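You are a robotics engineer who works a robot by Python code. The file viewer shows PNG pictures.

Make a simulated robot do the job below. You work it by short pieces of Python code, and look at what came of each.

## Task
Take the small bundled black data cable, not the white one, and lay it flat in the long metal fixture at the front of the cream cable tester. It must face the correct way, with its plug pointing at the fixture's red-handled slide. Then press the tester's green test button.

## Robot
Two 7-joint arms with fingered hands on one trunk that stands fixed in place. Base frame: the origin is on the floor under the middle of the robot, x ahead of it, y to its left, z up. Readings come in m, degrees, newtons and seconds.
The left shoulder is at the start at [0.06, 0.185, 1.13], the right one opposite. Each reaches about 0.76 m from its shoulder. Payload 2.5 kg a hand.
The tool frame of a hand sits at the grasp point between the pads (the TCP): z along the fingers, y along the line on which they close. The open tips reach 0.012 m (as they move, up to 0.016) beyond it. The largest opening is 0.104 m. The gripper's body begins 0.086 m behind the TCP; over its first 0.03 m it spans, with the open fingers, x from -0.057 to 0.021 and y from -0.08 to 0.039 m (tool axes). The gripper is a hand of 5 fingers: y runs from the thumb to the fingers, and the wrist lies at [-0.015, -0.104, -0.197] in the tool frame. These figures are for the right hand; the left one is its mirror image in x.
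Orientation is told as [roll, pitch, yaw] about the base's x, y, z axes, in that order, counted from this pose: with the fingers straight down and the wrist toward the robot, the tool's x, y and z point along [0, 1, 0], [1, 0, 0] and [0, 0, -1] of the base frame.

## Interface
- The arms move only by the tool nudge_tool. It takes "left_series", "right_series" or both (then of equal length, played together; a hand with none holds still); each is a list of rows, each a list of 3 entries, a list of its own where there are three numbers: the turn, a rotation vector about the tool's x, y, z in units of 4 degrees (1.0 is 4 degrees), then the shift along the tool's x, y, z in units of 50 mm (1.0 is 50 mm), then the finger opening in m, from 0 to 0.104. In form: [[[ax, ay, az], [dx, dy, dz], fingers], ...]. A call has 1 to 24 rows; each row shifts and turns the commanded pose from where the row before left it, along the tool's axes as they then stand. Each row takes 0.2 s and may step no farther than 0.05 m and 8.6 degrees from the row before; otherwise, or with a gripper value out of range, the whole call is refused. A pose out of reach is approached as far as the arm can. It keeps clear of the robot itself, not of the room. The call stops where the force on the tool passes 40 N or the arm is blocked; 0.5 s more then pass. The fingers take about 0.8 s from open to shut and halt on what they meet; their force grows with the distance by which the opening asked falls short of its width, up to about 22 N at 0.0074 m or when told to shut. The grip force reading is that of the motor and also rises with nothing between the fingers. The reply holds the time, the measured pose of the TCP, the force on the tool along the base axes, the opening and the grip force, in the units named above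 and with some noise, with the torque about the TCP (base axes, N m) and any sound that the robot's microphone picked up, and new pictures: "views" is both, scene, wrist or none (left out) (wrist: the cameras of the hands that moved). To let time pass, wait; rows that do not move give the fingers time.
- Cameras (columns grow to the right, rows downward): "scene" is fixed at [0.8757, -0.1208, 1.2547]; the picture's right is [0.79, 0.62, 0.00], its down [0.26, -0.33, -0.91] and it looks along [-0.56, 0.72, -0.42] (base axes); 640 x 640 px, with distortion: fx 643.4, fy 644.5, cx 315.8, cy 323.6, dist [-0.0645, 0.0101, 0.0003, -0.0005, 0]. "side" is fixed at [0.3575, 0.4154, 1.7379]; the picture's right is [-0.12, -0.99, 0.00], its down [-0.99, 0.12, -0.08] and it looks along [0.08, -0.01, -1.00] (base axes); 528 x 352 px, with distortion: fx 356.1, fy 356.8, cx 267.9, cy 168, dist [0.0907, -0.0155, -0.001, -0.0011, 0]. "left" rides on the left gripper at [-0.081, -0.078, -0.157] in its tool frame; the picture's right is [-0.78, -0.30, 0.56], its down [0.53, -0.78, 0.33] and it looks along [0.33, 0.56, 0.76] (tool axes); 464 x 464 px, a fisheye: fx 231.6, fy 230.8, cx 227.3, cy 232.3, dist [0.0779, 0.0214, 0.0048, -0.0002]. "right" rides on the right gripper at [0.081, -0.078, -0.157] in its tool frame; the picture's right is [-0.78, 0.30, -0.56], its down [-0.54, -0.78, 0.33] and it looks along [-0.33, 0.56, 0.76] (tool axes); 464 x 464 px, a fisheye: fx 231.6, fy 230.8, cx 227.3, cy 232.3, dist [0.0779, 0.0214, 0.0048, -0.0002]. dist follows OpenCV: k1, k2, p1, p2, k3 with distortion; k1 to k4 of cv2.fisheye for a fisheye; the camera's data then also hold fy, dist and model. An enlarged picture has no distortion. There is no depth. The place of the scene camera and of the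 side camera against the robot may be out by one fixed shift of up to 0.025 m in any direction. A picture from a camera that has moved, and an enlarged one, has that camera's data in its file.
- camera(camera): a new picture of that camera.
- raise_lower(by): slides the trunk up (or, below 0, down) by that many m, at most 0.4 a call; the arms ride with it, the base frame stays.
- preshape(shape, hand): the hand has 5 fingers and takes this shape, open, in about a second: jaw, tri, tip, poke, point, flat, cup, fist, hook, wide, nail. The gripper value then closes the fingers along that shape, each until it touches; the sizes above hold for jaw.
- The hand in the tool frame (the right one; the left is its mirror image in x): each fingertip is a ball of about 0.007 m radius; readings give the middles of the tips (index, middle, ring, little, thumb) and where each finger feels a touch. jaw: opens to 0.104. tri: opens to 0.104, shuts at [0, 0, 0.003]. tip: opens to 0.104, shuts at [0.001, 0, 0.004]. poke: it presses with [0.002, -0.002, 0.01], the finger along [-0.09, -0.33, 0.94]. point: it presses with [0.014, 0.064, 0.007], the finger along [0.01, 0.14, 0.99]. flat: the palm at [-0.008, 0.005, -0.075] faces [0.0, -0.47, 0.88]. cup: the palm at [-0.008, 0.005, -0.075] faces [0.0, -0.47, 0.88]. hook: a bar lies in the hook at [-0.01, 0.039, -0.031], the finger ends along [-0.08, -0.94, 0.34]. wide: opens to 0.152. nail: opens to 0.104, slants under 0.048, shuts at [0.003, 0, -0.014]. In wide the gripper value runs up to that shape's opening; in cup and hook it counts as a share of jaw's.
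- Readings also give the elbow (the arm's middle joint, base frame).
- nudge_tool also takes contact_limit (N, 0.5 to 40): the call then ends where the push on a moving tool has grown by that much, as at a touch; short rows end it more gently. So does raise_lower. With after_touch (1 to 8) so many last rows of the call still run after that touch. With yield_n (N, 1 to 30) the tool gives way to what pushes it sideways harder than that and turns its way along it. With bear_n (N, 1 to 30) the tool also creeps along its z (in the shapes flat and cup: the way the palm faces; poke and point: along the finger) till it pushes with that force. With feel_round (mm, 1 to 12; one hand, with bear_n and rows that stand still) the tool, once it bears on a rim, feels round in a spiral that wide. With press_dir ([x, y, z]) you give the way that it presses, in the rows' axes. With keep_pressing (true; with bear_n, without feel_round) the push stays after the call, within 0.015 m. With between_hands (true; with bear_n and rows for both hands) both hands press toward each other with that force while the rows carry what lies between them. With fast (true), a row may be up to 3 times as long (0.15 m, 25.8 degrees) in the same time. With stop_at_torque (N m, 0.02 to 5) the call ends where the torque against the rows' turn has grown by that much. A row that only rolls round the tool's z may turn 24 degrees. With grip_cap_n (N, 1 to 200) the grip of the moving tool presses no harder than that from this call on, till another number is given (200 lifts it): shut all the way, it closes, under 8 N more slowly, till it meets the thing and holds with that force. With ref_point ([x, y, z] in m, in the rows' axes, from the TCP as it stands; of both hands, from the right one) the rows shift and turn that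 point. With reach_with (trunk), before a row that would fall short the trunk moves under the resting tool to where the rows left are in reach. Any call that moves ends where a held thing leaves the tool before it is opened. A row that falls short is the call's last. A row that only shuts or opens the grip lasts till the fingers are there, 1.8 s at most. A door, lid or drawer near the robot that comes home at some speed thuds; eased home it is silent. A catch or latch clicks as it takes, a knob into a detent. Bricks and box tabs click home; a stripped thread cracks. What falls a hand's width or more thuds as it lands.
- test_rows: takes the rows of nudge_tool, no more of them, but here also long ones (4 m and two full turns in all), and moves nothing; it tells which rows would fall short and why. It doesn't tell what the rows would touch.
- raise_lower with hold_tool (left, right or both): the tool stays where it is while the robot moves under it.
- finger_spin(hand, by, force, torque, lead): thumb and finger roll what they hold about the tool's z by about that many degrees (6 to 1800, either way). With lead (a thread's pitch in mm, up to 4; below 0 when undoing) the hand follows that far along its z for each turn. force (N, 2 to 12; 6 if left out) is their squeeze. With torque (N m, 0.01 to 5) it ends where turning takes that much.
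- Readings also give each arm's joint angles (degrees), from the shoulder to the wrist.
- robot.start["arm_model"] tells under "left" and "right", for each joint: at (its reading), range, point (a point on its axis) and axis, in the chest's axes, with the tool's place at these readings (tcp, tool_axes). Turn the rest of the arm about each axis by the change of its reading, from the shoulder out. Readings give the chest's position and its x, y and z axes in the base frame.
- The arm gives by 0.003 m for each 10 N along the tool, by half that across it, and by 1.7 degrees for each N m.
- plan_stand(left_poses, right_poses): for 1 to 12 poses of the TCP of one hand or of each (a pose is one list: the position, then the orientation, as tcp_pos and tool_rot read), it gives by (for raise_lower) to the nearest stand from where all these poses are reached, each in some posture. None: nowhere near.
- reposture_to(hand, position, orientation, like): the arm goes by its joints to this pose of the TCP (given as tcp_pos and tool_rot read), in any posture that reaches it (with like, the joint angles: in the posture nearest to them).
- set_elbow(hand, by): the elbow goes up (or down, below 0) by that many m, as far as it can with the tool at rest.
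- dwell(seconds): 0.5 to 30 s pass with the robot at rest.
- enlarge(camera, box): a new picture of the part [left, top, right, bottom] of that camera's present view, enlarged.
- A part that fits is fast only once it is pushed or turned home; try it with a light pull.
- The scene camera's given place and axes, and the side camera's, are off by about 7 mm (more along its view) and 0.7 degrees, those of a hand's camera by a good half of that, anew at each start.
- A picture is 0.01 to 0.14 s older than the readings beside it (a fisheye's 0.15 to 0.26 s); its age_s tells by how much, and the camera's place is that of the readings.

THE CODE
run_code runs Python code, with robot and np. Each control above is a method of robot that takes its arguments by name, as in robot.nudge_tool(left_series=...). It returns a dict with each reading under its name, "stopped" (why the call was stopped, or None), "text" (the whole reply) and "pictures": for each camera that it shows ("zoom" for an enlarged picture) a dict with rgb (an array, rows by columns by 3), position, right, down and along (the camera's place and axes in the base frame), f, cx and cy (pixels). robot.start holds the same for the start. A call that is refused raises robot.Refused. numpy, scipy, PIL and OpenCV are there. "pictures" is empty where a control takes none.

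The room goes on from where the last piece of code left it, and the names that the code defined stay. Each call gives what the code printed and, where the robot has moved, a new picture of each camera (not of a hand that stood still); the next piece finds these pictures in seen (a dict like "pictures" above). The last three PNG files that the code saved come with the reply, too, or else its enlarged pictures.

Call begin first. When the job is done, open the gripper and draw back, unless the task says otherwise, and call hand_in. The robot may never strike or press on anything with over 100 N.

Request:
begin()

```text
The code runs in /workdir/runs/start0.
clock: 0.0
left_tcp_pos: [0.3746, 0.4067, 1.0831]
left_tool_rot: [0.0, 0.0, 0.0]
left_force: [0.0, -0.9, -0.3]
left_ft_torque: [0.01, 0.01, -0.03]
left_gripper_width: 0.1034
left_grasp_force: 0.2
left_shape: jaw
left_fingertips: [[-0.0059, 0.0578, 0.0034], [0.0105, 0.0585, 0.004], [0.0276, 0.0602, -0.0011], [0.0431, 0.0571, -0.0191], [0.0006, -0.0589, 0.002]]
left_joint angles: [16.9, 79.0, 27.3, 106.3, 81.9, -99.4, 11.2]
left_elbow: [0.0891, 0.4515, 1.0942]
right_tcp_pos: [0.4339, 0.0858, 0.9998]
right_tool_rot: [0.1, -0.1, 0.0]
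right_force: [0.3, -1.3, -0.3]
right_ft_torque: [0.0, 0.01, 0.0]
right_gripper_width: 0.1037
right_grasp_force: 0.0
right_shape: jaw
right_fingertips: [[0.0059, 0.0576, 0.0027], [-0.0117, 0.0591, 0.0037], [-0.0279, 0.0591, 0.0001], [-0.0432, 0.0565, -0.0189], [0.0004, -0.0596, 0.0021]]
right_joint angles: [105.9, 5.1, -91.9, 97.8, -111.3, 89.3, -86.7]
right_elbow: [0.3194, -0.1912, 1.2044]
trunk travel left (down, up): [-0.525, 0.415]
chest position: [0.0004, 0.0, 1.1295]
chest axes: [[1.0, 0.0002, 0.0], [-0.0002, 1.0, 0.0], [0.0, 0.0, 1.0]]
at 0 s; pictures: scene, right, left, side
```

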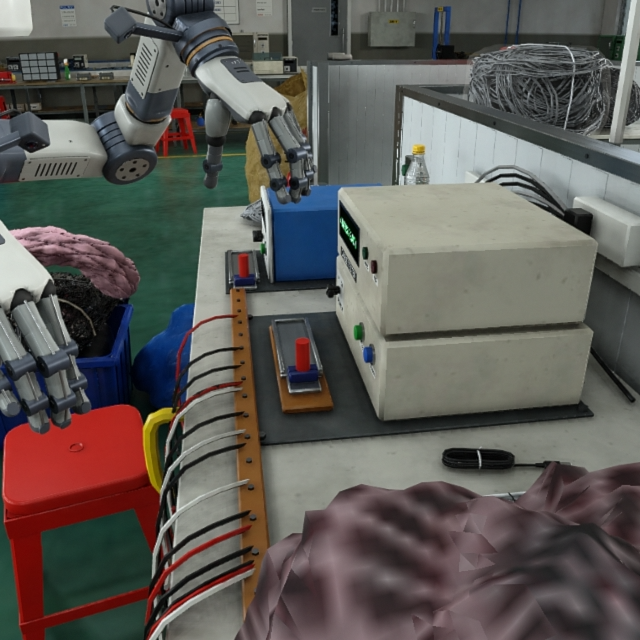

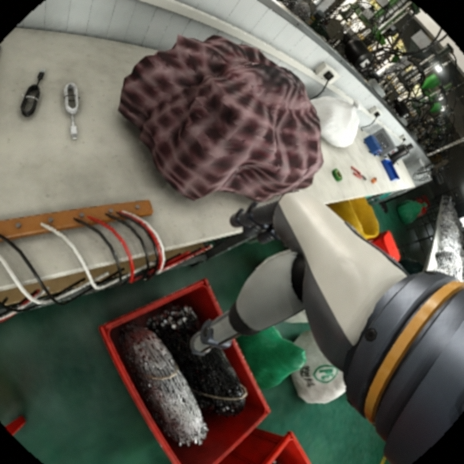

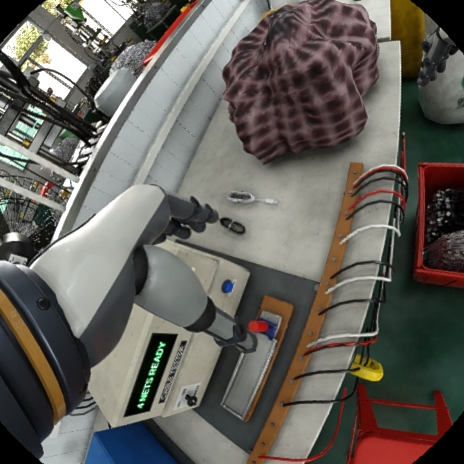

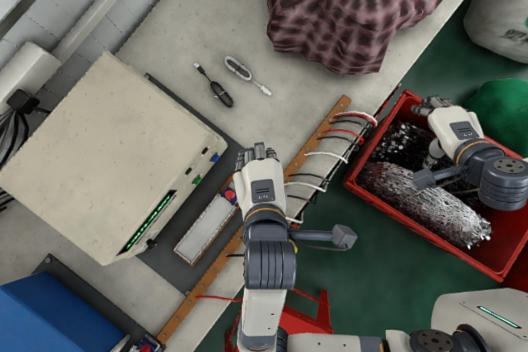

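```python
print(robot.start.keys())
for k,v in robot.start['pictures'].items():
    print(k,{a:(b if a!='rgb' else b.shape) for a,b in v.items()})
print(robot.start['arm_model'])
from PIL import Image
z1=robot.enlarge(camera='scene',box=[240,290,400,450])
z2=robot.enlarge(camera='side',box=[180,40,290,150])
z3=robot.enlarge(camera='left',box=[195,275,325,430])
print(z1['text'])
print({a:(b if a!='rgb' else b.shape) for a,b in z1['pictures']['zoom'].items()})
```

```text
dict_keys(['stopped', 'text', 'clock', 'left_tcp_pos', 'left_tool_rot', 'left_force', 'left_ft_torque', 'left_gripper_width', 'left_grasp_force', 'left_shape', 'left_fingertips', 'left_joint angles', 'left_elbow', 'right_tcp_pos', 'right_tool_rot', 'right_force', 'right_ft_torque', 'right_gripper_width', 'right_grasp_force', 'right_shape', 'right_fingertips', 'right_joint angles', 'right_elbow', 'trunk travel left (down, up)', 'chest position', 'chest axes', 'pictures', 'arm_model'])
scene {'position': array([ 0.8757, -0.1208,  1.2547]), 'right': array([0.7881, 0.6156, 0.    ]), 'down': array([ 0.2565, -0.3283, -0.9091]), 'along': array([-0.5596,  0.7164, -0.4166]), 'f': 643.4, 'cx': 315.8, 'cy': 323.6, 'fy': 644.5, 'dist': array([-0.0645,  0.0101,  0.0003, -0.0005,  0.    ]), 'model': 'radial', 'age_s': 0.1, 'rgb': (640, 640, 3)}
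right {'position': array([0.3553, 0.1671, 1.1586]), 'right': array([ 0.296 , -0.7765,  0.5564]), 'down': array([-0.7777, -0.5341, -0.3317]), 'along': array([ 0.5547, -0.3345, -0.7619]), 'f': 231.6, 'cx': 227.3, 'cy': 232.3, 'fy': 230.8, 'dist': array([ 0.0779,  0.0214,  0.0048, -0.0002]), 'model': 'fisheye', 'age_s': 0.213, 'rgb': (464, 464, 3)}
left {'position': array([0.2967, 0.3255, 1.2403]), 'right': array([-0.2944, -0.7766, -0.5569]), 'down': array([-0.7773,  0.5336, -0.3333]), 'along': array([ 0.556 ,  0.3348, -0.7608]), 'f': 231.6, 'cx': 227.3, 'cy': 232.3, 'fy': 230.8, 'dist': array([ 0.0779,  0.0214,  0.0048, -0.0002]), 'model': 'fisheye', 'age_s': 0.224, 'rgb': (464, 464, 3)}
side {'position': array([0.3575, 0.4154, 1.7379]), 'right': array([-0.1235, -0.9923,  0.    ]), 'down': array([-0.9894,  0.1232, -0.0765]), 'along': array([ 0.0759, -0.0094, -0.9971]), 'f': 356.1, 'cx': 267.9, 'cy': 168.0, 'fy': 356.8, 'dist': array([ 0.0907, -0.0155, -0.001 , -0.0011,  0.    ]), 'model': 'radial', 'age_s': 0.054, 'rgb': (352, 528, 3)}
{'left': {'at': [16.95, 79.02, 27.33, 106.26, 81.93, -99.44, 11.17], 'range': [[-66.0, 170.0], [-23.0, 147.0], [-147.0, 147.0], [2.0, 144.0], [-164.0, 164.0], [-115.0, 115.0], [-172.0, 172.0]], 'point': [[0.06, 0.1262, 0.0], [0.06, 0.185, 0.0], [0.0645, 0.2645, -0.0148], [0.0894, 0.4518, -0.0354], [0.1505, 0.4553, 0.0244], [0.2697, 0.4215, 0.1505], [0.3028, 0.4215, 0.1066]], 'axis': [[0.0, -1.0, 0.0], [0.9566, 0.0, 0.2915], [-0.0555, -0.9817, 0.1821], [0.6933, -0.1691, -0.7005], [-0.6742, 0.1909, -0.7134], [-0.1545, -0.9811, -0.1165], [-0.6018, -0.0001, 0.7986]], 'slides': [False, False, False, False, False, False, False], 'tcp': [0.3742, 0.4065, -0.0468], 'tool_axes': [[-0.0001, 1.0, 0.0], [1.0, 0.0001, 0.0], [0.0, 0.0, -1.0]]}, 'right': {'at':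 [105.92, 5.07, -91.89, 97.84, -111.28, 89.28, -86.68], 'range': [[-66.0, 170.0], [-23.0, 147.0], [-147.0, 147.0], [2.0, 144.0], [-164.0, 164.0], [-115.0, 115.0], [-172.0, 172.0]], 'point': [[0.06, -0.1262, 0.0], [0.06, -0.185, 0.0], [0.1376, -0.1922, 0.0221], [0.3205, -0.189, 0.0736], [0.3366, -0.1049, 0.0753], [0.33, 0.0716, 0.0674], [0.3631, 0.0715, 0.0235]], 'axis': [[0.0, -1.0, 0.0], [0.2743, 0.0, -0.9616], [0.9579, -0.0884, 0.2732], [-0.2714, 0.0328, 0.9619], [-0.0374, 0.9983, -0.0446], [-0.7977, -0.0567, -0.6004], [0.6014, -0.0005, -0.799]], 'slides': [False, False, False, False, False, False, False], 'tcp': [0.4344, 0.0865, -0.1299], 'tool_axes': [[0.0012, 1.0, 0.0003], [1.0, -0.0012, -0.0006], [-0.0006, 0.0003, -1.0]]}}
3.98 times; it has an f, cx and cy of its own
{'position': array([ 0.8757, -0.1208,  1.2547]), 'right': array([0.7881, 0.6156, 0.    ]), 'down': array([ 0.2565, -0.3283, -0.9091]), 'along': array([-0.5596,  0.7164, -0.4166]), 'f': 2563.8, 'cx': 302.9, 'cy': 134.5, 'age_s': 0.1, 'rgb': (640, 640, 3)}
at 0 s; pictures: 002_zoom.png, 003_zoom.png, 004_zoom.png
```

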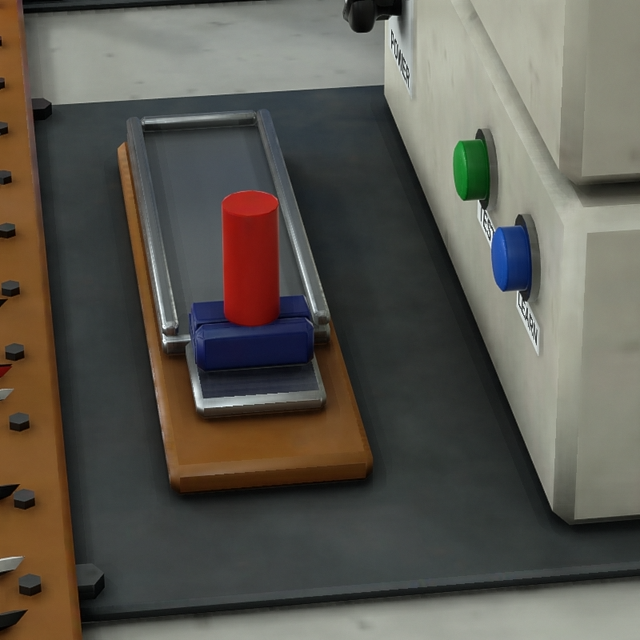

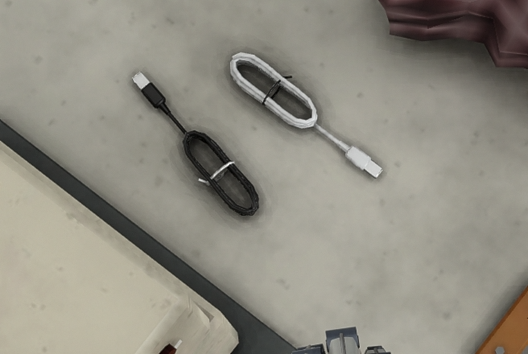

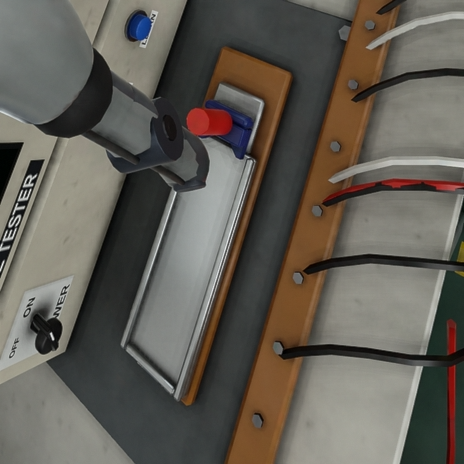

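```python
import cv2
from scipy.spatial.transform import Rotation as Rot
np.set_printoptions(precision=4,suppress=True)
def camR(c): return np.array([c['right'],c['down'],c['along']]).T
def K(c): return np.array([[c['f'],0,c['cx']],[0,c.get('fy',c['f']),c['cy']],[0,0,1.]])
def ray(c,u,v):
    p=np.array([[[u,v]]],float)
    m=c.get('model')
    if m=='fisheye': q=cv2.fisheye.undistortPoints(p,K(c),np.array(c['dist'],float))[0,0]
    elif m=='radial': q=cv2.undistortPoints(p,K(c),np.array(c['dist'],float))[0,0]
    else: q=[(u-c['cx'])/c['f'],(v-c['cy'])/c.get('fy',c['f'])]
    d=camR(c)@np.array([q[0],q[1],1.]); return np.array(c['position'],float),d/np.linalg.norm(d)
def proj(c,P):
    P=np.atleast_2d(np.array(P,float)); Q=(P-c['position'])@camR(c)
    m=c.get('model')
    if m=='fisheye': return cv2.fisheye.projectPoints(Q.reshape(-1,1,3),np.zeros(3),np.zeros(3),K(c),np.array(c['dist'],float))[0].reshape(-1,2)
    if m=='radial': return cv2.projectPoints(Q,np.zeros(3),np.zeros(3),K(c),np.array(c['dist'],float))[0].reshape(-1,2)
    return np.c_[Q[:,0]/Q[:,2]*c['f']+c['cx'],Q[:,1]/Q[:,2]*c.get('fy',c['f'])+c['cy']]
def onz(c,u,v,z):
    o,d=ray(c,u,v); return o+d*(z-o[2])/d[2]
def tri(obs):
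    A=np.zeros((3,3));b=np.zeros(3);rs=[ray(*o) for o in obs]
    for o,d in rs:
        M=np.eye(3)-np.outer(d,d);A+=M;b+=M@o
    P=np.linalg.solve(A,b)
    return P,np.array([np.linalg.norm(np.cross(P-o,d)) for o,d in rs])
Z={}
Z['sc_fix']=z1['pictures']['zoom'];Z['sd_cab']=z2['pictures']['zoom'];Z['l_fix']=z3['pictures']['zoom']
Z['l_cab']=robot.enlarge(camera='left',box=[205,170,285,250])['pictures']['zoom']
Z['r_cab']=robot.enlarge(camera='right',box=[10,60,100,150])['pictures']['zoom']
Z['sc_cab']=robot.enlarge(camera='scene',box=[435,400,585,520])['pictures']['zoom']
```

```text
at 0 s; pictures: 005_zoom.png, 006_zoom.png, 007_zoom.png
```

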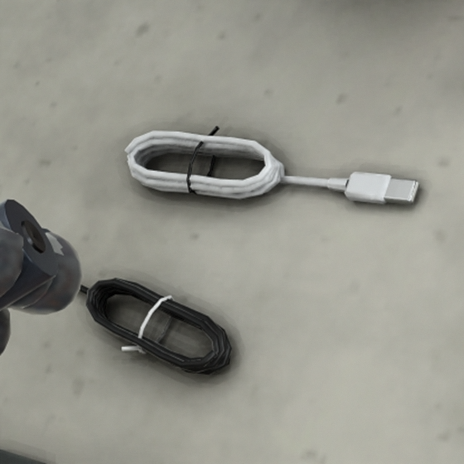

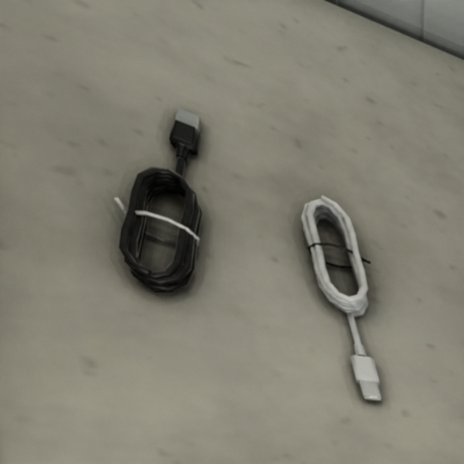

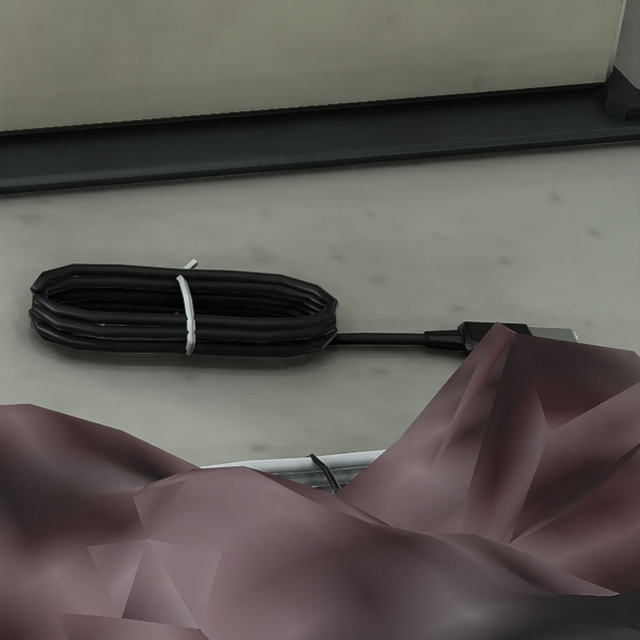

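```python
print('white plug tip',tri([(Z['l_cab'],416,192),(Z['r_cab'],373,399)]), tri([(Z['l_cab'],416,192),(Z['r_cab'],373,399),(Z['sd_cab'],378,173)]))
print('white tie tip',tri([(Z['l_cab'],217,128),(Z['r_cab'],370,263)]), tri([(Z['l_cab'],217,128),(Z['r_cab'],370,263),(Z['sd_cab'],291,77)]))
print('black tie tip',tri([(Z['l_cab'],123,349),(Z['r_cab'],116,199)]), tri([(Z['l_cab'],123,349),(Z['r_cab'],116,199),(Z['sd_cab'],199,180),(Z['sc_cab'],195,261)]))
print('black tie top',tri([(Z['l_cab'],151,313),(Z['r_cab'],168,219)]), tri([(Z['l_cab'],151,313),(Z['r_cab'],168,219),(Z['sd_cab'],222,168),(Z['sc_cab'],186,291)]))
print('black plug tip',tri([(Z['r_cab'],189,112),(Z['sd_cab'],137,75),(Z['sc_cab'],575,335)]))
print('red top',tri([(Z['l_fix'],197,122),(Z['sc_fix'],250,203)]))
print('blue btn',tri([(Z['l_fix'],142,28),(Z['sc_fix'],499,259)]))
print('tray far corner tester side',tri([(Z['l_fix'],124,345),(Z['sc_fix'],262,112)]))
print('tray far corner robot side',tri([(Z['l_fix'],178,396),(Z['sc_fix'],133,120)]))
print('tray near corner robot side',tri([(Z['l_fix'],251,158),(Z['sc_fix'],170,326)]))
print('board near corner robot side',tri([(Z['l_fix'],292,72),(Z['sc_fix'],172,480)]))
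print('board near corner tester side',tri([(Z['l_fix'],223,46),(Z['sc_fix'],371,466)]))
Z['sd_fix']=robot.enlarge(camera='side',box=[145,130,265,280])['pictures']['zoom']
```

```text
white plug tip (array([0.6444, 0.3801, 0.7381]), array([0.0055, 0.0055])) (array([0.6383, 0.3762, 0.7472]), array([0.0061, 0.0056, 0.0024]))
white tie tip (array([0.7392, 0.448 , 0.7479]), array([0.0062, 0.0062])) (array([0.7276, 0.4409, 0.7606]), array([0.0072, 0.0064, 0.0026]))
black tie tip (array([0.655 , 0.5389, 0.7504]), array([0.0069, 0.0069])) (array([0.636 , 0.5229, 0.7806]), array([0.0054, 0.0125, 0.0059, 0.0058]))
black tie top (array([0.6631, 0.5176, 0.7518]), array([0.0063, 0.0063])) (array([0.6424, 0.5021, 0.784 ]), array([0.0048, 0.0127, 0.0063, 0.0062]))
black plug tip (array([0.7341, 0.5655, 0.7706]), array([0.0119, 0.0076, 0.0081]))
red top (array([0.3677, 0.506 , 0.8613]), array([0.0047, 0.0047]))
blue btn (array([0.4575, 0.5273, 0.8594]), array([0.0043, 0.0043]))
tray far corner tester side (array([0.2485, 0.6607, 0.8093]), array([0.0051, 0.0051]))
tray far corner robot side (array([0.2101, 0.622 , 0.8084]), array([0.0057, 0.0057]))
tray near corner robot side (array([0.3363, 0.4984, 0.8046]), array([0.0049, 0.0049]))
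board near corner robot side (array([0.3855, 0.4415, 0.7861]), array([0.0048, 0.0048]))
board near corner tester side (array([0.4327, 0.4907, 0.786 ]), array([0.0045, 0.0045]))
at 0 s; pictures: 008_zoom.png
```

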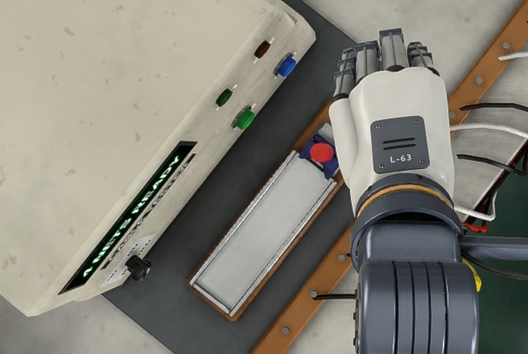

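```python
P0=robot.start['pictures']
print('tester top front near',tri([(P0['scene'],382,254),(P0['side'],228,146)]))
print('tester top front far',tri([(P0['scene'],338,189),(P0['side'],105,265)]))
print('tester top back near',tri([(P0['scene'],597,242),(P0['side'],105,52)]))
print('green btn',tri([(Z['sc_fix'],462,170),(Z['sd_fix'],247,122)]))
print('blue btn',tri([(Z['sc_fix'],499,259),(Z['sd_fix'],290,69)]))
print('red top',tri([(Z['sc_fix'],250,203),(Z['sd_fix'],321,152)]))
print('black plug tip',tri([(Z['sd_cab'],137,75),(Z['sc_cab'],575,335)]))
print('black tie top',tri([(Z['sd_cab'],222,168),(Z['sc_cab'],186,291)]))
R0=np.array([[0,1,0],[1,0,0],[0,0,-1.]]).T
def rpy2R(rpy): return Rot.from_euler('xyz',rpy,degrees=True).as_matrix()@R0
def R2rpy(R): return Rot.from_matrix(R@R0.T).as_euler('xyz',degrees=True)
AM=robot.start['arm_model']
def fk(q,side='left',chest=(0,0,1.1295)):
    m=AM[side];R=np.eye(3);t=np.zeros(3);pts=[]
    for i in range(7):
        p=np.array(m['point'][i]);a=np.array(m['axis'][i]);a=a/np.linalg.norm(a)
        pts.append(R@p+t)
        Ri=Rot.from_rotvec(a*np.radians(q[i]-m['at'][i])).as_matrix()
        t=R@(p-Ri@p)+t;R=R@Ri
    return R@np.array(m['tcp'])+t+chest,R@np.array(m['tool_axes']).T,np.array(pts)+chest
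for e in [2,10,20,30,40,60]:
    q=list(AM['left']['at']);q[3]=e
    p,R,pts=fk(q);print(e,np.linalg.norm(pts[5]-pts[1]))
def pose(yaw,tilt=0,roll=0):
    # tilt>0: fingers lean toward tool +y ; roll: about tool y
    return Rot.from_euler('z',yaw,degrees=True).as_matrix()@Rot.from_euler('y',-tilt,degrees=True).as_matrix()@Rot.from_euler('x',roll,degrees=True).as_matrix()@R0
for yaw in [30,60,90,120]:
    for tilt in [0,10,20,30]:
        r=robot.plan_stand(left_poses=[[0.645,0.505,0.785]+list(R2rpy(pose(yaw,tilt)))])
        print(yaw,tilt,r['text'])
```

```text
tester top front near (array([0.4793, 0.4923, 1.0099]), array([0.0137, 0.0137]))
tester top front far (array([0.2583, 0.7414, 1.0156]), array([0.0075, 0.0075]))
tester top back near (array([0.6835, 0.7054, 1.0163]), array([0.003, 0.003]))
green btn (array([0.4089, 0.578 , 0.8573]), array([0.0048, 0.0048]))
blue btn (array([0.4586, 0.5277, 0.8574]), array([0.0045, 0.0045]))
red top (array([0.3689, 0.5052, 0.8598]), array([0.0045, 0.0045]))
black plug tip (array([0.7346, 0.565 , 0.7822]), array([0.0028, 0.0028]))
black tie top (array([0.643 , 0.5016, 0.7928]), array([0.0033, 0.0033]))
2 0.5305876270575223
10 0.5314410050564823
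20 0.5288687729048815
30 0.5222729862180251
40 0.5117038990816934
60 0.47899763220562186
30 0 by: None
30 10 by: None
30 20 by: -0.2
30 30 by: -0.2
60 0 by: None
60 10 by: None
60 20 by: None
60 30 by: None
90 0 by: None
90 10 by: None
90 20 by: None
90 30 by: None
120 0 by: None
120 10 by: None
120 20 by: None
120 30 by: None
at 0 s; pictures: scene, side
```

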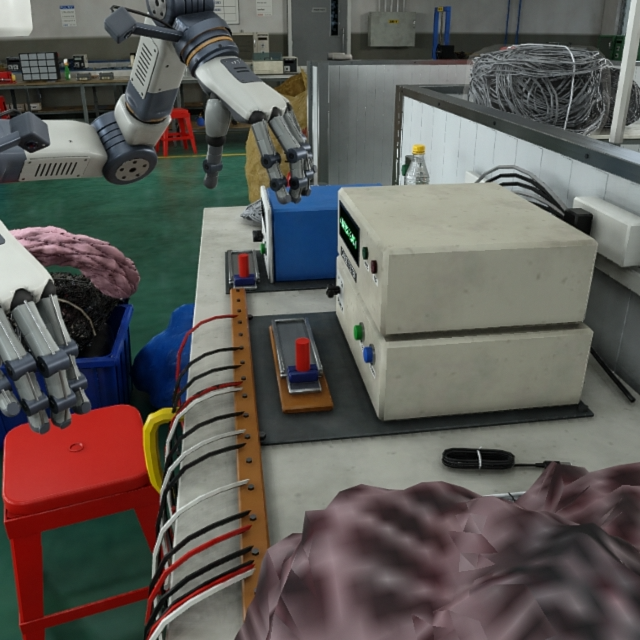

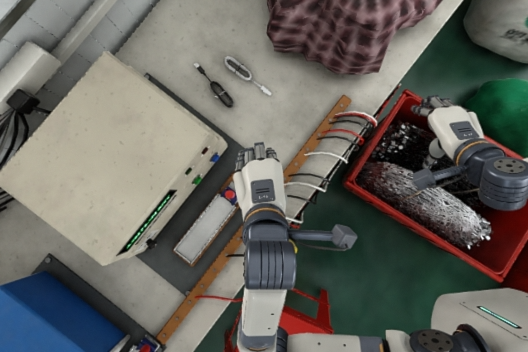

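```python
S=dict(robot.start)
def upd(r):
    for k,v in r.items():
        if k not in('pictures','text'): S[k]=v
    return r
def cur(h='left'): return np.array(S[h+'_tcp_pos'],float),rpy2R(S[h+'_tool_rot'])
def rows_to(p0,Ra,p1,Rb,g,step=0.04,rstep=7.5,n=None,g0=None):
    rv=Rot.from_matrix(Ra.T@Rb).as_rotvec()
    if n is None: n=max(1,int(np.ceil(max(np.linalg.norm(p1-p0)/step,np.degrees(np.linalg.norm(rv))/rstep))))
    rows=[];R=Ra.copy();dp=(np.array(p1)-p0)/n
    for i in range(n):
        gi=g if g0 is None else g0+(g-g0)*(i+1)/n
        rows.append([list(map(float,np.degrees(rv)/n/4)),list(map(float,R.T@dp/0.05)),float(gi)])
        R=R@Rot.from_rotvec(rv/n).as_matrix()
    return rows
G={'left':0.104,'right':0.104}
def show(r,h='left'):
    print('stopped',r['stopped'],'| pos',np.array(r[h+'_tcp_pos']),'rot',r[h+'_tool_rot'],'F',r[h+'_force'],'w',r[h+'_gripper_width'],'gf',r[h+'_grasp_force'],'\n   q',r[h+'_joint angles'],'elbow',r[h+'_elbow'],'chest',r['chest position'][2],'t',r['clock'])
def go(p,R=None,g=None,h='left',step=0.04,rstep=7.5,test=False,quiet=False,**kw):
    p0,Ra=cur(h)
    if R is None: R=Ra
    if g is None: g=G[h]
    rows=rows_to(p0,Ra,np.array(p,float),R,g,step,rstep)
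    if test:
        r=robot.test_rows(**{h+'_series':rows});print(r['text']);return r
    G[h]=g
    r=upd(robot.nudge_tool(**{h+'_series':rows},**kw))
    if not quiet: show(r,h)
    return r
go([0.33,-0.20,1.10],pose(0),h='right',test=True)
go([0.33,-0.20,1.10],pose(0),h='right')
for p,R in [([0.40,0.33,1.08],pose(20)),([0.45,0.33,1.05],pose(40)),([0.30,0.45,1.08],pose(45))]:
    go(p,R,test=True)
```

```text
every row is in reach
right fingertips at the last pose, as now bent (base frame): [[0.389, -0.193, 1.098], [0.39, -0.21, 1.097], [0.39, -0.227, 1.101], [0.388, -0.242, 1.12], [0.272, -0.199, 1.099]]
stopped None | pos [ 0.3303 -0.198   1.0998] rot [0.2, -0.1, 0.1] F [-0.1, 0.3, 0.1] w 0.1036 gf 0.0 
   q [117.9, 71.6, -70.8, 135.5, -84.5, 99.3, -116.0] elbow [0.1489, -0.4348, 1.1831] chest 1.1295 t 2.3
every row is in reach
left fingertips at the last pose, as now bent (base frame): [[0.456, 0.344, 1.077], [0.451, 0.36, 1.076], [0.446, 0.377, 1.08], [0.438, 0.39, 1.099], [0.344, 0.309, 1.078]]
every row is in reach
left fingertips at the last pose, as now bent (base frame): [[0.498, 0.363, 1.047], [0.488, 0.376, 1.046], [0.478, 0.39, 1.05], [0.466, 0.399, 1.069], [0.404, 0.292, 1.048]]
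every row is in reach
left fingertips at the last pose, as now bent (base frame): [[0.345, 0.487, 1.078], [0.333, 0.499, 1.077], [0.322, 0.512, 1.081], [0.309, 0.52, 1.1], [0.258, 0.408, 1.078]]
at 2 s; pictures: scene, right, side
```

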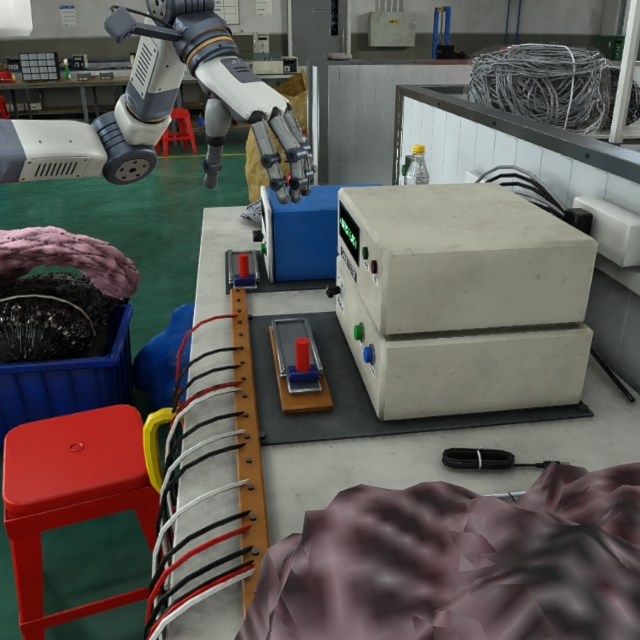

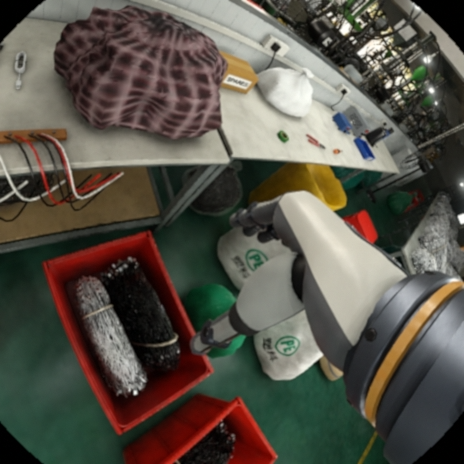

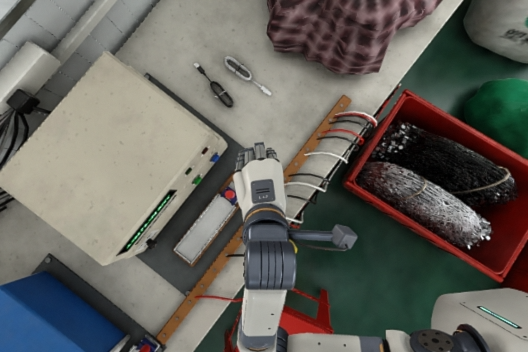

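```python
V={}
def snap(cam='left'): return robot.camera(camera=cam)['pictures'][cam]
def zoom(cam,c,P,half):
    u,v=proj(c,P)[0];H,W=c['rgb'].shape[:2]
    l=int(np.clip(u-half,0,W-2*half));t=int(np.clip(v-half,0,H-2*half))
    return robot.enlarge(camera=cam,box=[l,t,l+2*half,t+2*half])['pictures']['zoom']
def save(name,c,scale=1):
    im=Image.fromarray(np.asarray(c['rgb'] if isinstance(c,dict) else c,np.uint8))
    if scale!=1: im=im.resize((int(im.width*scale),int(im.height*scale)),Image.LANCZOS)
    im.save(name)
go([0.43,0.33,0.98],pose(15))
robot.dwell(seconds=0.5)
V['A']=snap()
V['A_cab']=zoom('left',V['A'],[0.66,0.47,0.78],45)
V['A_red']=zoom('left',V['A'],[0.39,0.5,0.82],70)
Z['sd_fix2']=robot.enlarge(camera='side',box=[150,135,300,285])['pictures']['zoom']
```

```text
stopped None | pos [0.4292 0.3302 0.9799] rot [0.3, -0.2, 15.2] F [-1.0, -0.8, -0.1] w 0.1034 gf 0.2 
   q [32.8, 72.7, -13.7, 120.3, 58.7, -89.7, 45.6] elbow [0.1219, 0.4421, 1.0691] chest 1.1287 t 3.6
at 4 s; pictures: scene, left, side, 035_zoom.png, 036_zoom.png, 037_zoom.png
```

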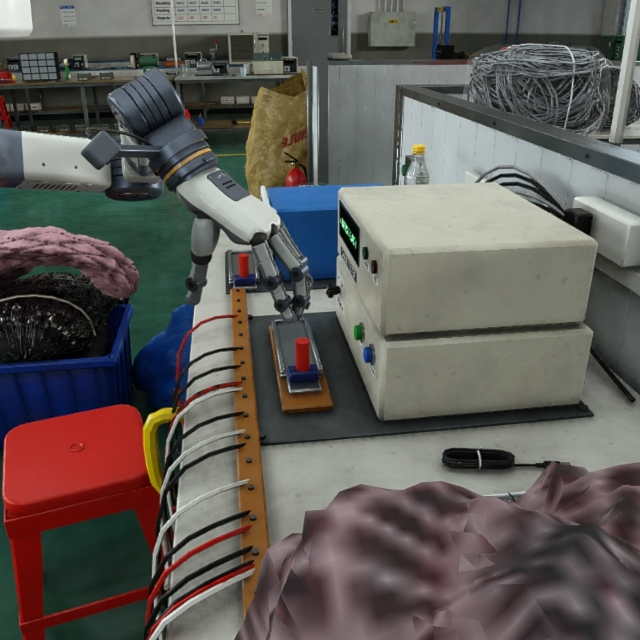

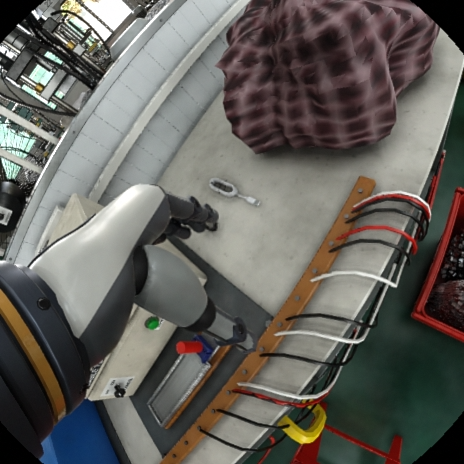

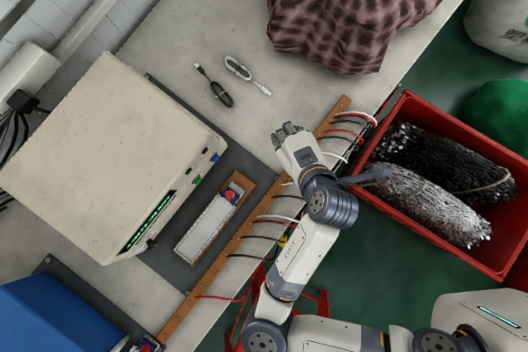

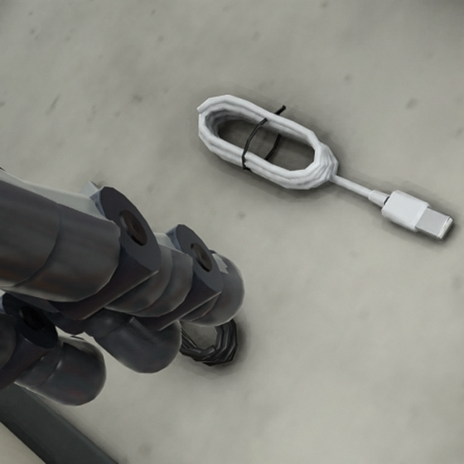

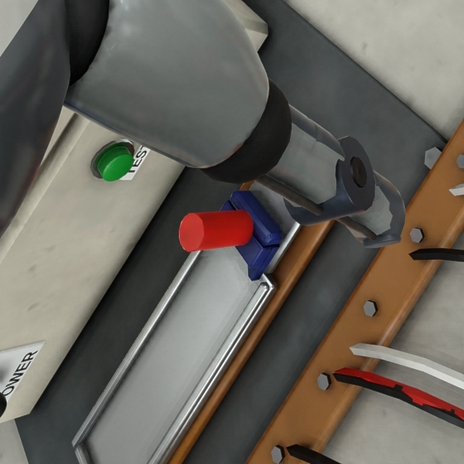

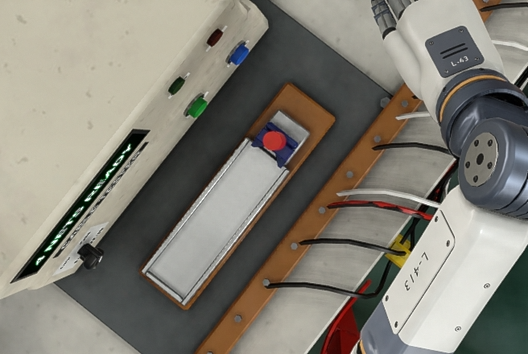

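```python
r=go([0.49,0.37,0.90],pose(55),test=True)
go([0.49,0.37,0.90],pose(55))
robot.dwell(seconds=0.5)
V['B']=snap()
V['B_cab']=zoom('left',V['B'],[0.66,0.47,0.78],60)
V['B_red']=zoom('left',V['B'],[0.39,0.48,0.82],75)
V['B_strip']=zoom('left',V['B'],[0.50,0.30,0.78],110)
```

```text
every row is in reach
left fingertips at the last pose, as now bent (base frame): [[0.529, 0.413, 0.896], [0.515, 0.424, 0.895], [0.502, 0.434, 0.899], [0.488, 0.441, 0.918], [0.456, 0.321, 0.898]]
stopped None | pos [0.4904 0.3684 0.8983] rot [-0.2, 0.3, 54.7] F [-0.1, -1.0, -0.3] w 0.1034 gf 0.0 
   q [42.2, 51.5, -30.0, 99.1, 26.7, -102.2, 71.1] elbow [0.1918, 0.3913, 1.0097] chest 1.1287 t 5.7
at 6 s; pictures: scene, left, side, 043_zoom.png, 044_zoom.png, 045_zoom.png
```

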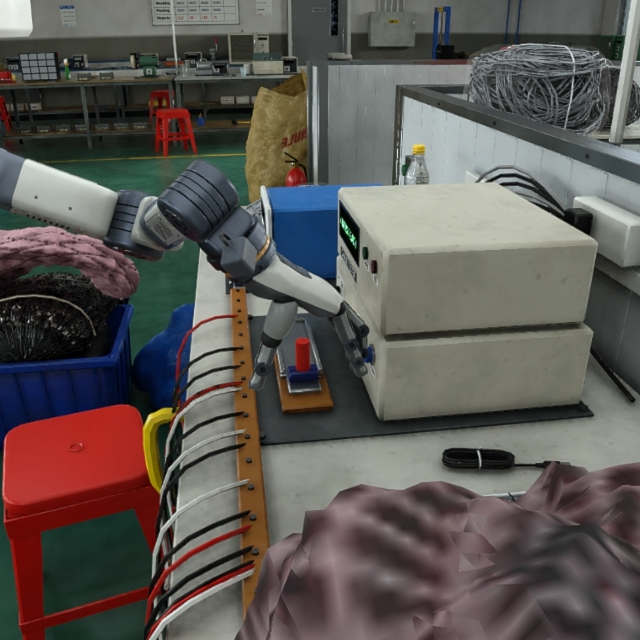

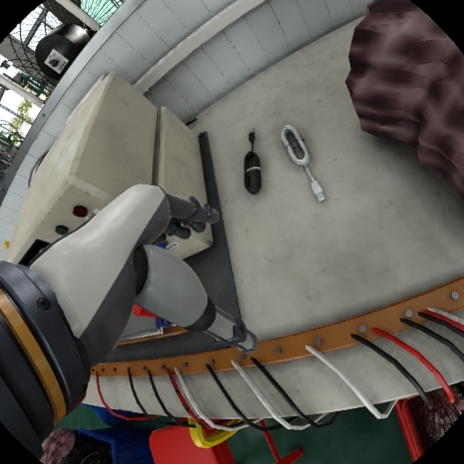

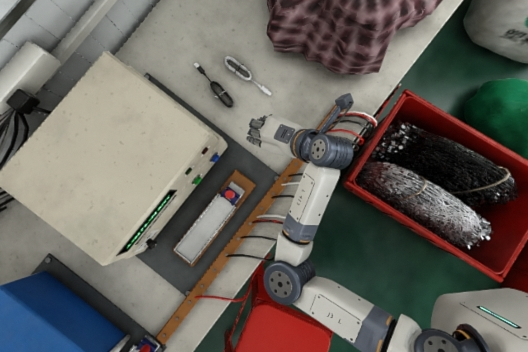

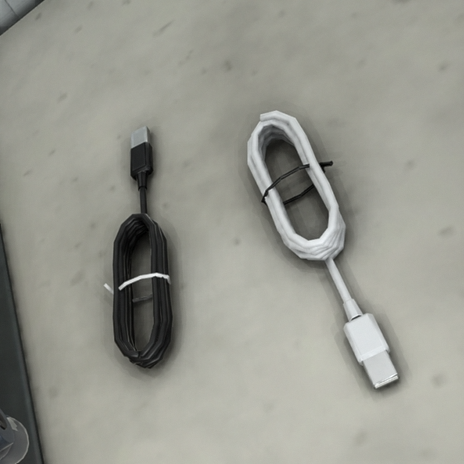

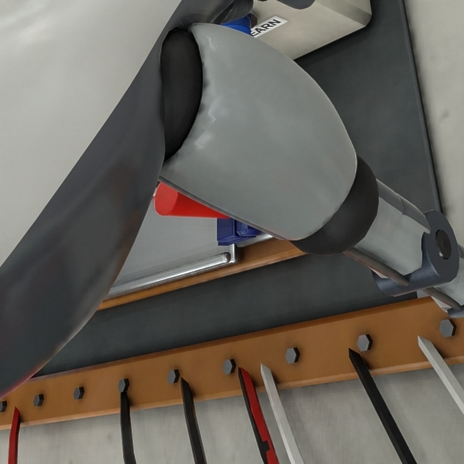

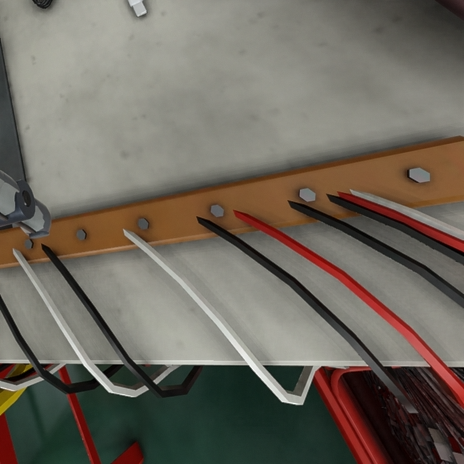

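```python
go([0.44,0.36,0.98],pose(50))
go([0.22,0.57,0.96],pose(50),test=True)
go([0.22,0.57,0.96],pose(50))
robot.dwell(seconds=0.5)
V['C']=snap()
V['C_red']=zoom('left',V['C'],[0.38,0.52,0.83],65)
V['C_tray']=zoom('left',V['C'],[0.27,0.59,0.80],90)
V['C_cab']=zoom('left',V['C'],[0.66,0.45,0.78],35)
```

```text
stopped None | pos [0.4399 0.361  0.98  ] rot [-0.1, -0.3, 50.0] F [-0.2, 0.1, 0.2] w 0.1034 gf 0.0 
   q [47.9, 62.0, -26.9, 114.1, 40.7, -112.4, 70.9] elbow [0.1698, 0.4178, 1.0513] chest 1.1312 t 7.2
every row is in reach
left fingertips at the last pose, as now bent (base frame): [[0.261, 0.61, 0.959], [0.249, 0.622, 0.958], [0.236, 0.633, 0.962], [0.223, 0.641, 0.981], [0.181, 0.524, 0.961]]
stopped None | pos [0.2186 0.5702 0.9631] rot [-0.2, 0.1, 50.0] F [-0.2, 0.0, -0.4] w 0.1034 gf 0.0 
   q [72.2, 132.5, -78.8, 113.0, 77.3, -52.8, 40.1] elbow [-0.0946, 0.396, 1.1861] chest 1.1308 t 9.8
at 10 s; pictures: scene, left, side, 052_zoom.png, 053_zoom.png, 054_zoom.png
```

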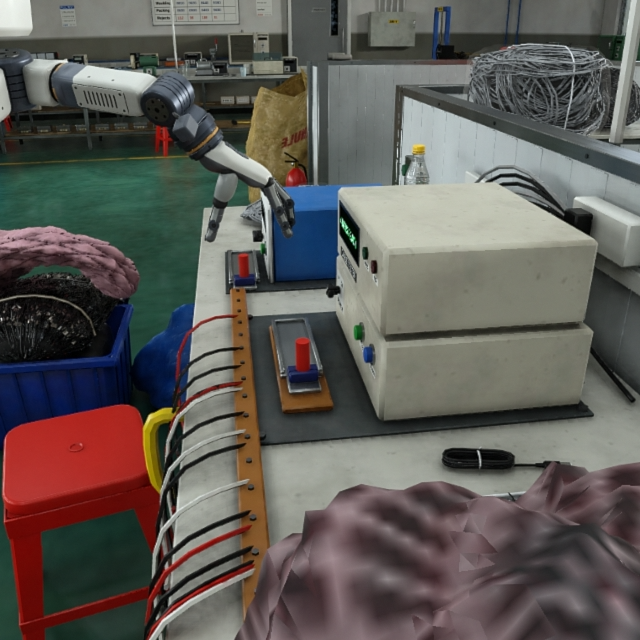

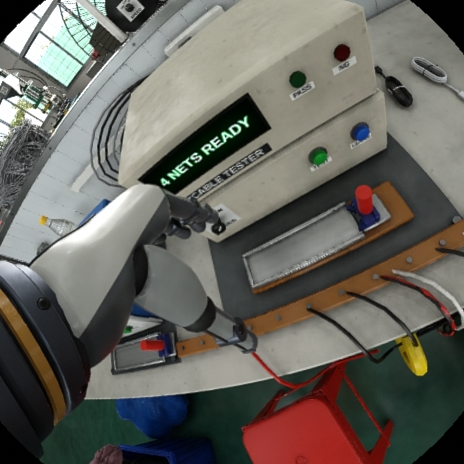

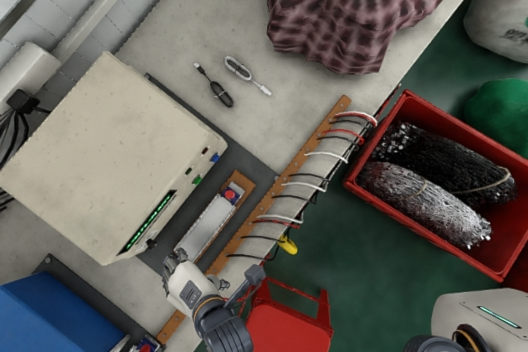

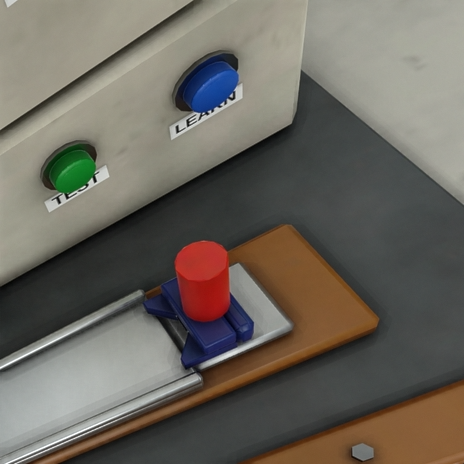

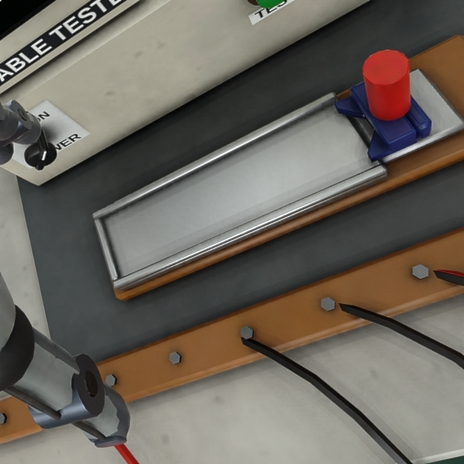

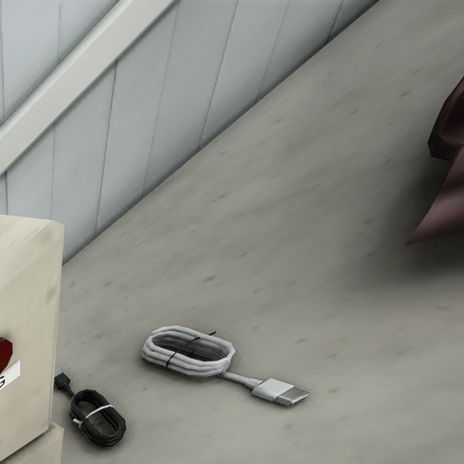

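```python
from scipy.optimize import least_squares
IM={**Z,**V}
def grp(n):
    if n.startswith('sc'): return 'scene','sc'
    if n.startswith('sd'): return 'side','sd'
    if n.startswith('r_'): return 'right','r0'
    if n.startswith('l_'): return 'left','l0'
    return 'left',n.split('_')[0]
OBS={
'b0':{'l_fix':(317,211),'A_red':(323,382),'B_red':(229,366),'C_tray':(420,271),'sd_fix2':(322,209),'sc_fix':(14,351)},
'b1':{'l_fix':(336,146),'A_red':(370,308),'B_red':(292,355),'C_red':(362,452),'sd_fix2':(350,175),'sc_fix':(19,421)},
'b2':{'l_fix':(353,85),'A_red':(416,235),'B_red':(364,342),'sd_fix2':(377,139),'sc_fix':(24,497)},
'b3':{'l_fix':(370,25),'B_red':(447,327),'sd_fix2':(405,103),'sc_fix':(30,583)},
'bm1':{'l_fix':(298,279),'A_red':(278,453),'B_red':(173,376),'C_tray':(328,304),'sd_fix2':(294,246),'sc_fix':(10,287)},
'bm2':{'l_fix':(278,348),'B_red':(123,385),'C_tray':(247,332),'sd_fix2':(266,283),'sc_fix':(7,229)},
'bm3':{'l_fix':(258,421),'B_red':(79,393),'C_tray':(175,357),'sd_fix2':(237,319)},
'red':{'l_fix':(197,122),'A_red':(191,232),'C_red':(202,261),'C_tray':(386,68),'sc_fix':(250,203),'sd_fix2':(274,141)},
'green':{'A_red':(118,166),'C_red':(74,175),'sc_fix':(462,170),'sd_fix2':(200,110)},
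'blue':{'l_fix':(142,28),'C_red':(214,92),'sc_fix':(499,259),'sd_fix2':(242,56)},
'wtie':{'l_cab':(217,128),'A_cab':(284,107),'B_cab':(332,163),'C_cab':(215,332),'sd_cab':(291,77),'r_cab':(370,263)},
'wplug':{'l_cab':(416,192),'A_cab':(446,228),'B_cab':(385,380),'C_cab':(300,397),'sd_cab':(378,173),'r_cab':(373,399)},
'btie':{'l_cab':(123,349),'B_cab':(105,285),'sd_cab':(199,180),'sc_cab':(195,261),'r_cab':(116,199)},
'bplug':{'B_cab':(139,128),'sd_cab':(137,75),'sc_cab':(575,335),'r_cab':(189,112)},
}
def adj(c,d6):
    R=camR(c);c2=dict(c);R2=R@Rot.from_rotvec(d6[3:]).as_matrix()
    c2['position']=np.array(c['position'])+R@d6[:3];c2['right'],c2['down'],c2['along']=R2.T;return c2
def BA():
    global CAL,PTS,VIEWD
    cams=['left','right','scene','side'];names=list(OBS)
    views=sorted({grp(n)[1] for o in OBS.values() for n in o if grp(n)[0]=='left'})
    X0=np.array([tri([(IM[n],*uv) for n,uv in OBS[k].items()])[0] for k in names])
    def unpack(x):
        cal={c:x[6*i:6*i+6] for i,c in enumerate(cams)};sh=x[24:27]
        vd={v:x[27+6*i:33+6*i] for i,v in enumerate(views)};X=x[27+6*len(views):].reshape(-1,3)
        return cal,sh,vd,X
    def res(x,verbose=False):
        cal,sh,vd,X=unpack(x);r=[];cc={}
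        for k,P in zip(names,X):
            for n,uv in OBS[k].items():
                if n not in cc:
                    g,v=grp(n);c=adj(IM[n],cal[g]+(vd[v] if v in vd else 0))
                    if g in('scene','side'): c['position']=c['position']+sh
                    cc[n]=c
                e=proj(cc[n],P)[0]-uv
                if verbose and np.linalg.norm(e)>2.5: print('  big',k,n,e)
                r+=list(e/1.2)
        for g in cams:
            s=(0.003,0.005) if g in('left','right') else (0.006,0.009)
            r+=list(cal[g][:3]/s[0])+list(cal[g][3:]/s[1])
        r+=list(sh/0.012)
        for v in views: r+=list(vd[v][:3]/0.0007)+list(vd[v][3:]/0.002)
        return np.array(r)
    x0=np.r_[np.zeros(27+6*len(views)),X0.ravel()]
    s=least_squares(res,x0,loss='soft_l1',x_scale=0.01)
    cal,sh,vd,X=unpack(s.x);res(s.x,True)
    cov=np.linalg.inv(s.jac.T@s.jac);sd=np.sqrt(np.diag(cov))[27+6*len(views):].reshape(-1,3)
    CAL=dict(cal);CAL['shift']=sh;PTS=dict(zip(names,X));VIEWD=vd
    for g in cams: print(g,cal[g][:3]*1000,np.degrees(cal[g][3:]))
    print('shift',sh,'cost',s.cost)
    for v in vd: print(v,vd[v][:3]*1000,np.degrees(vd[v][3:]))
    for k,e in zip(names,sd): print(k,PTS[k],e*1000)
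BA()
def cc(c,g,v=None):
    c2=adj(c,CAL[g]+(VIEWD[v] if v in VIEWD else 0))
    if g in('scene','side'): c2['position']=c2['position']+CAL['shift']
    return c2
def C(n): return cc(IM[n],*grp(n))
```

```text
left [ 3.4822  1.2094 -0.0443] [-0.098   0.2412 -0.634 ]
right [-0.2939 -5.1727 -1.9918] [ 0.3126 -0.1013  0.3189]
scene [ 3.0851  0.3972 -0.7056] [-0.2547  0.1541  0.7361]
side [0.8145 2.6446 1.0548] [-0.0136  0.1671 -0.2053]
shift [ 0.001   0.0022 -0.0057] cost 17.14246739369384
A [ 0.1834  0.3105 -0.0478] [-0.1736  0.0316 -0.0095]
B [ 0.1243 -0.0297 -0.2617] [0.0306 0.0146 0.0217]
C [-0.3556 -0.094  -0.0081] [ 0.0166 -0.0416 -0.0488]
l0 [ 0.1441 -0.101   0.33  ] [ 0.0365  0.0243 -0.0088]
b0 [0.2873 0.47   0.7786] [1.4133 1.5755 3.4429]
b1 [0.3229 0.4346 0.7786] [1.3855 1.5274 3.3913]
b2 [0.3583 0.3997 0.7788] [1.4238 1.5028 3.4268]
b3 [0.3942 0.3642 0.779 ] [1.4804 1.5422 3.4433]
bm1 [0.2517 0.5052 0.7785] [1.457  1.6682 3.5182]
bm2 [0.2162 0.5407 0.7786] [1.5341 1.7789 3.6168]
bm3 [0.1803 0.5762 0.7776] [1.6637 1.9784 3.8161]
red [0.3694 0.5085 0.8483] [1.4158 1.6091 3.2746]
green [0.4109 0.5806 0.8451] [1.5652 1.8132 3.3421]
blue [0.46   0.5309 0.845 ] [1.587  1.7188 3.2917]
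wtie [0.7182 0.4381 0.7735] [2.292  2.038  3.8473]
wplug [0.6291 0.3739 0.7642] [1.9456 1.7739 3.8195]
btie [0.639  0.5246 0.7745] [1.8947 1.9661 3.5672]
bplug [0.738  0.5676 0.7663] [2.2548 2.2872 3.755 ]
at 10 s; pictures: none, as the robot has not moved
```

```python
def T(*o):
    P,e=tri([(C(n),u,v) for n,u,v in o]);return P,e*1000
print('tie top',T(('l_cab',151,313),('B_cab',146,275),('sd_cab',222,168),('sc_cab',186,291),('r_cab',168,219)))
print('rim corners')
c1=T(('l_fix',124,345),('sc_fix',262,112),('C_tray',97,215),('sd_fix2',144,271));print(c1)
c2=T(('l_fix',178,396),('sc_fix',133,120),('C_tray',116,283),('sd_fix2',184,302));print(c2)
c3=T(('l_fix',251,158),('sc_fix',170,326),('C_tray',381,170),('C_red',195,379),('sd_fix2',287,172),('A_red',266,287),('B_red',226,258));print(c3)
c4=T(('sc_fix',320,315),('C_tray',330,97),('C_red',139,294),('sd_fix2',247,141));print(c4)
print('board',T(('l_fix',292,72),('sc_fix',172,478),('C_red',379,320),('sd_fix2',335,119)),T(('l_fix',223,46),('sc_fix',371,465),('C_red',289,225),('sd_fix2',287,83)))
def ortho(c,center,ang,z,half=(0.09,0.04),ppm=5000):
    a=np.radians(ang);ex=np.array([np.cos(a),np.sin(a),0]);ey=np.array([-np.sin(a),np.cos(a),0])
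    xs=np.arange(-half[0],half[0],1/ppm);ys=np.arange(half[1],-half[1],-1/ppm)
    XX,YY=np.meshgrid(xs,ys);P=np.array([center[0],center[1],z])+XX[...,None]*ex+YY[...,None]*ey
    uv=proj(c,P.reshape(-1,3)).reshape(*XX.shape,2).astype(np.float32)
    im=cv2.remap(np.asarray(c['rgb'],np.uint8),uv[...,0],uv[...,1],cv2.INTER_CUBIC)
    im=(255*(im/255.)**0.65).astype(np.uint8);ov=im.copy()
    for x in np.arange(-20,21)*0.01:
        px=int(round((x+half[0])*ppm));cv2.line(ov,(px,0),(px,im.shape[0]),(255,0,0) if abs(x)<1e-6 else (0,200,255),1)
        py=int(round((half[1]-x)*ppm));cv2.line(ov,(0,py),(im.shape[1],py),(255,0,0) if abs(x)<1e-6 else (0,200,255),1)
    return cv2.addWeighted(im,0.65,ov,0.35,0)
ims=[ortho(C(n),(0.665,0.522),32,0.774,(0.09,0.03)) for n in['B_cab','sd_cab','sc_cab','l_cab']]
save('o.png',np.vstack(ims))
```

```text
tie top (array([0.646 , 0.5032, 0.7776]), array([0.9208, 2.5428, 0.6847, 1.4264, 0.1734]))
rim corners
(array([0.246 , 0.6694, 0.7911]), array([0.7185, 0.5137, 0.7607, 0.4793]))
(array([0.2071, 0.6298, 0.7916]), array([1.0947, 0.2723, 0.5447, 0.8345]))
(array([0.3351, 0.5026, 0.7893]), array([2.6214, 0.8917, 0.4113, 0.9434, 0.995 , 0.7772, 0.3261]))
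(array([0.3739, 0.5432, 0.7899]), array([0.3011, 0.4446, 0.5674, 0.5289]))
board (array([0.387 , 0.4431, 0.775 ]), array([1.4716, 0.6318, 1.1009, 1.1766])) (array([0.4343, 0.492 , 0.7734]), array([1.1297, 0.2732, 1.4255, 1.5455]))
at 10 s; pictures: o.png
```

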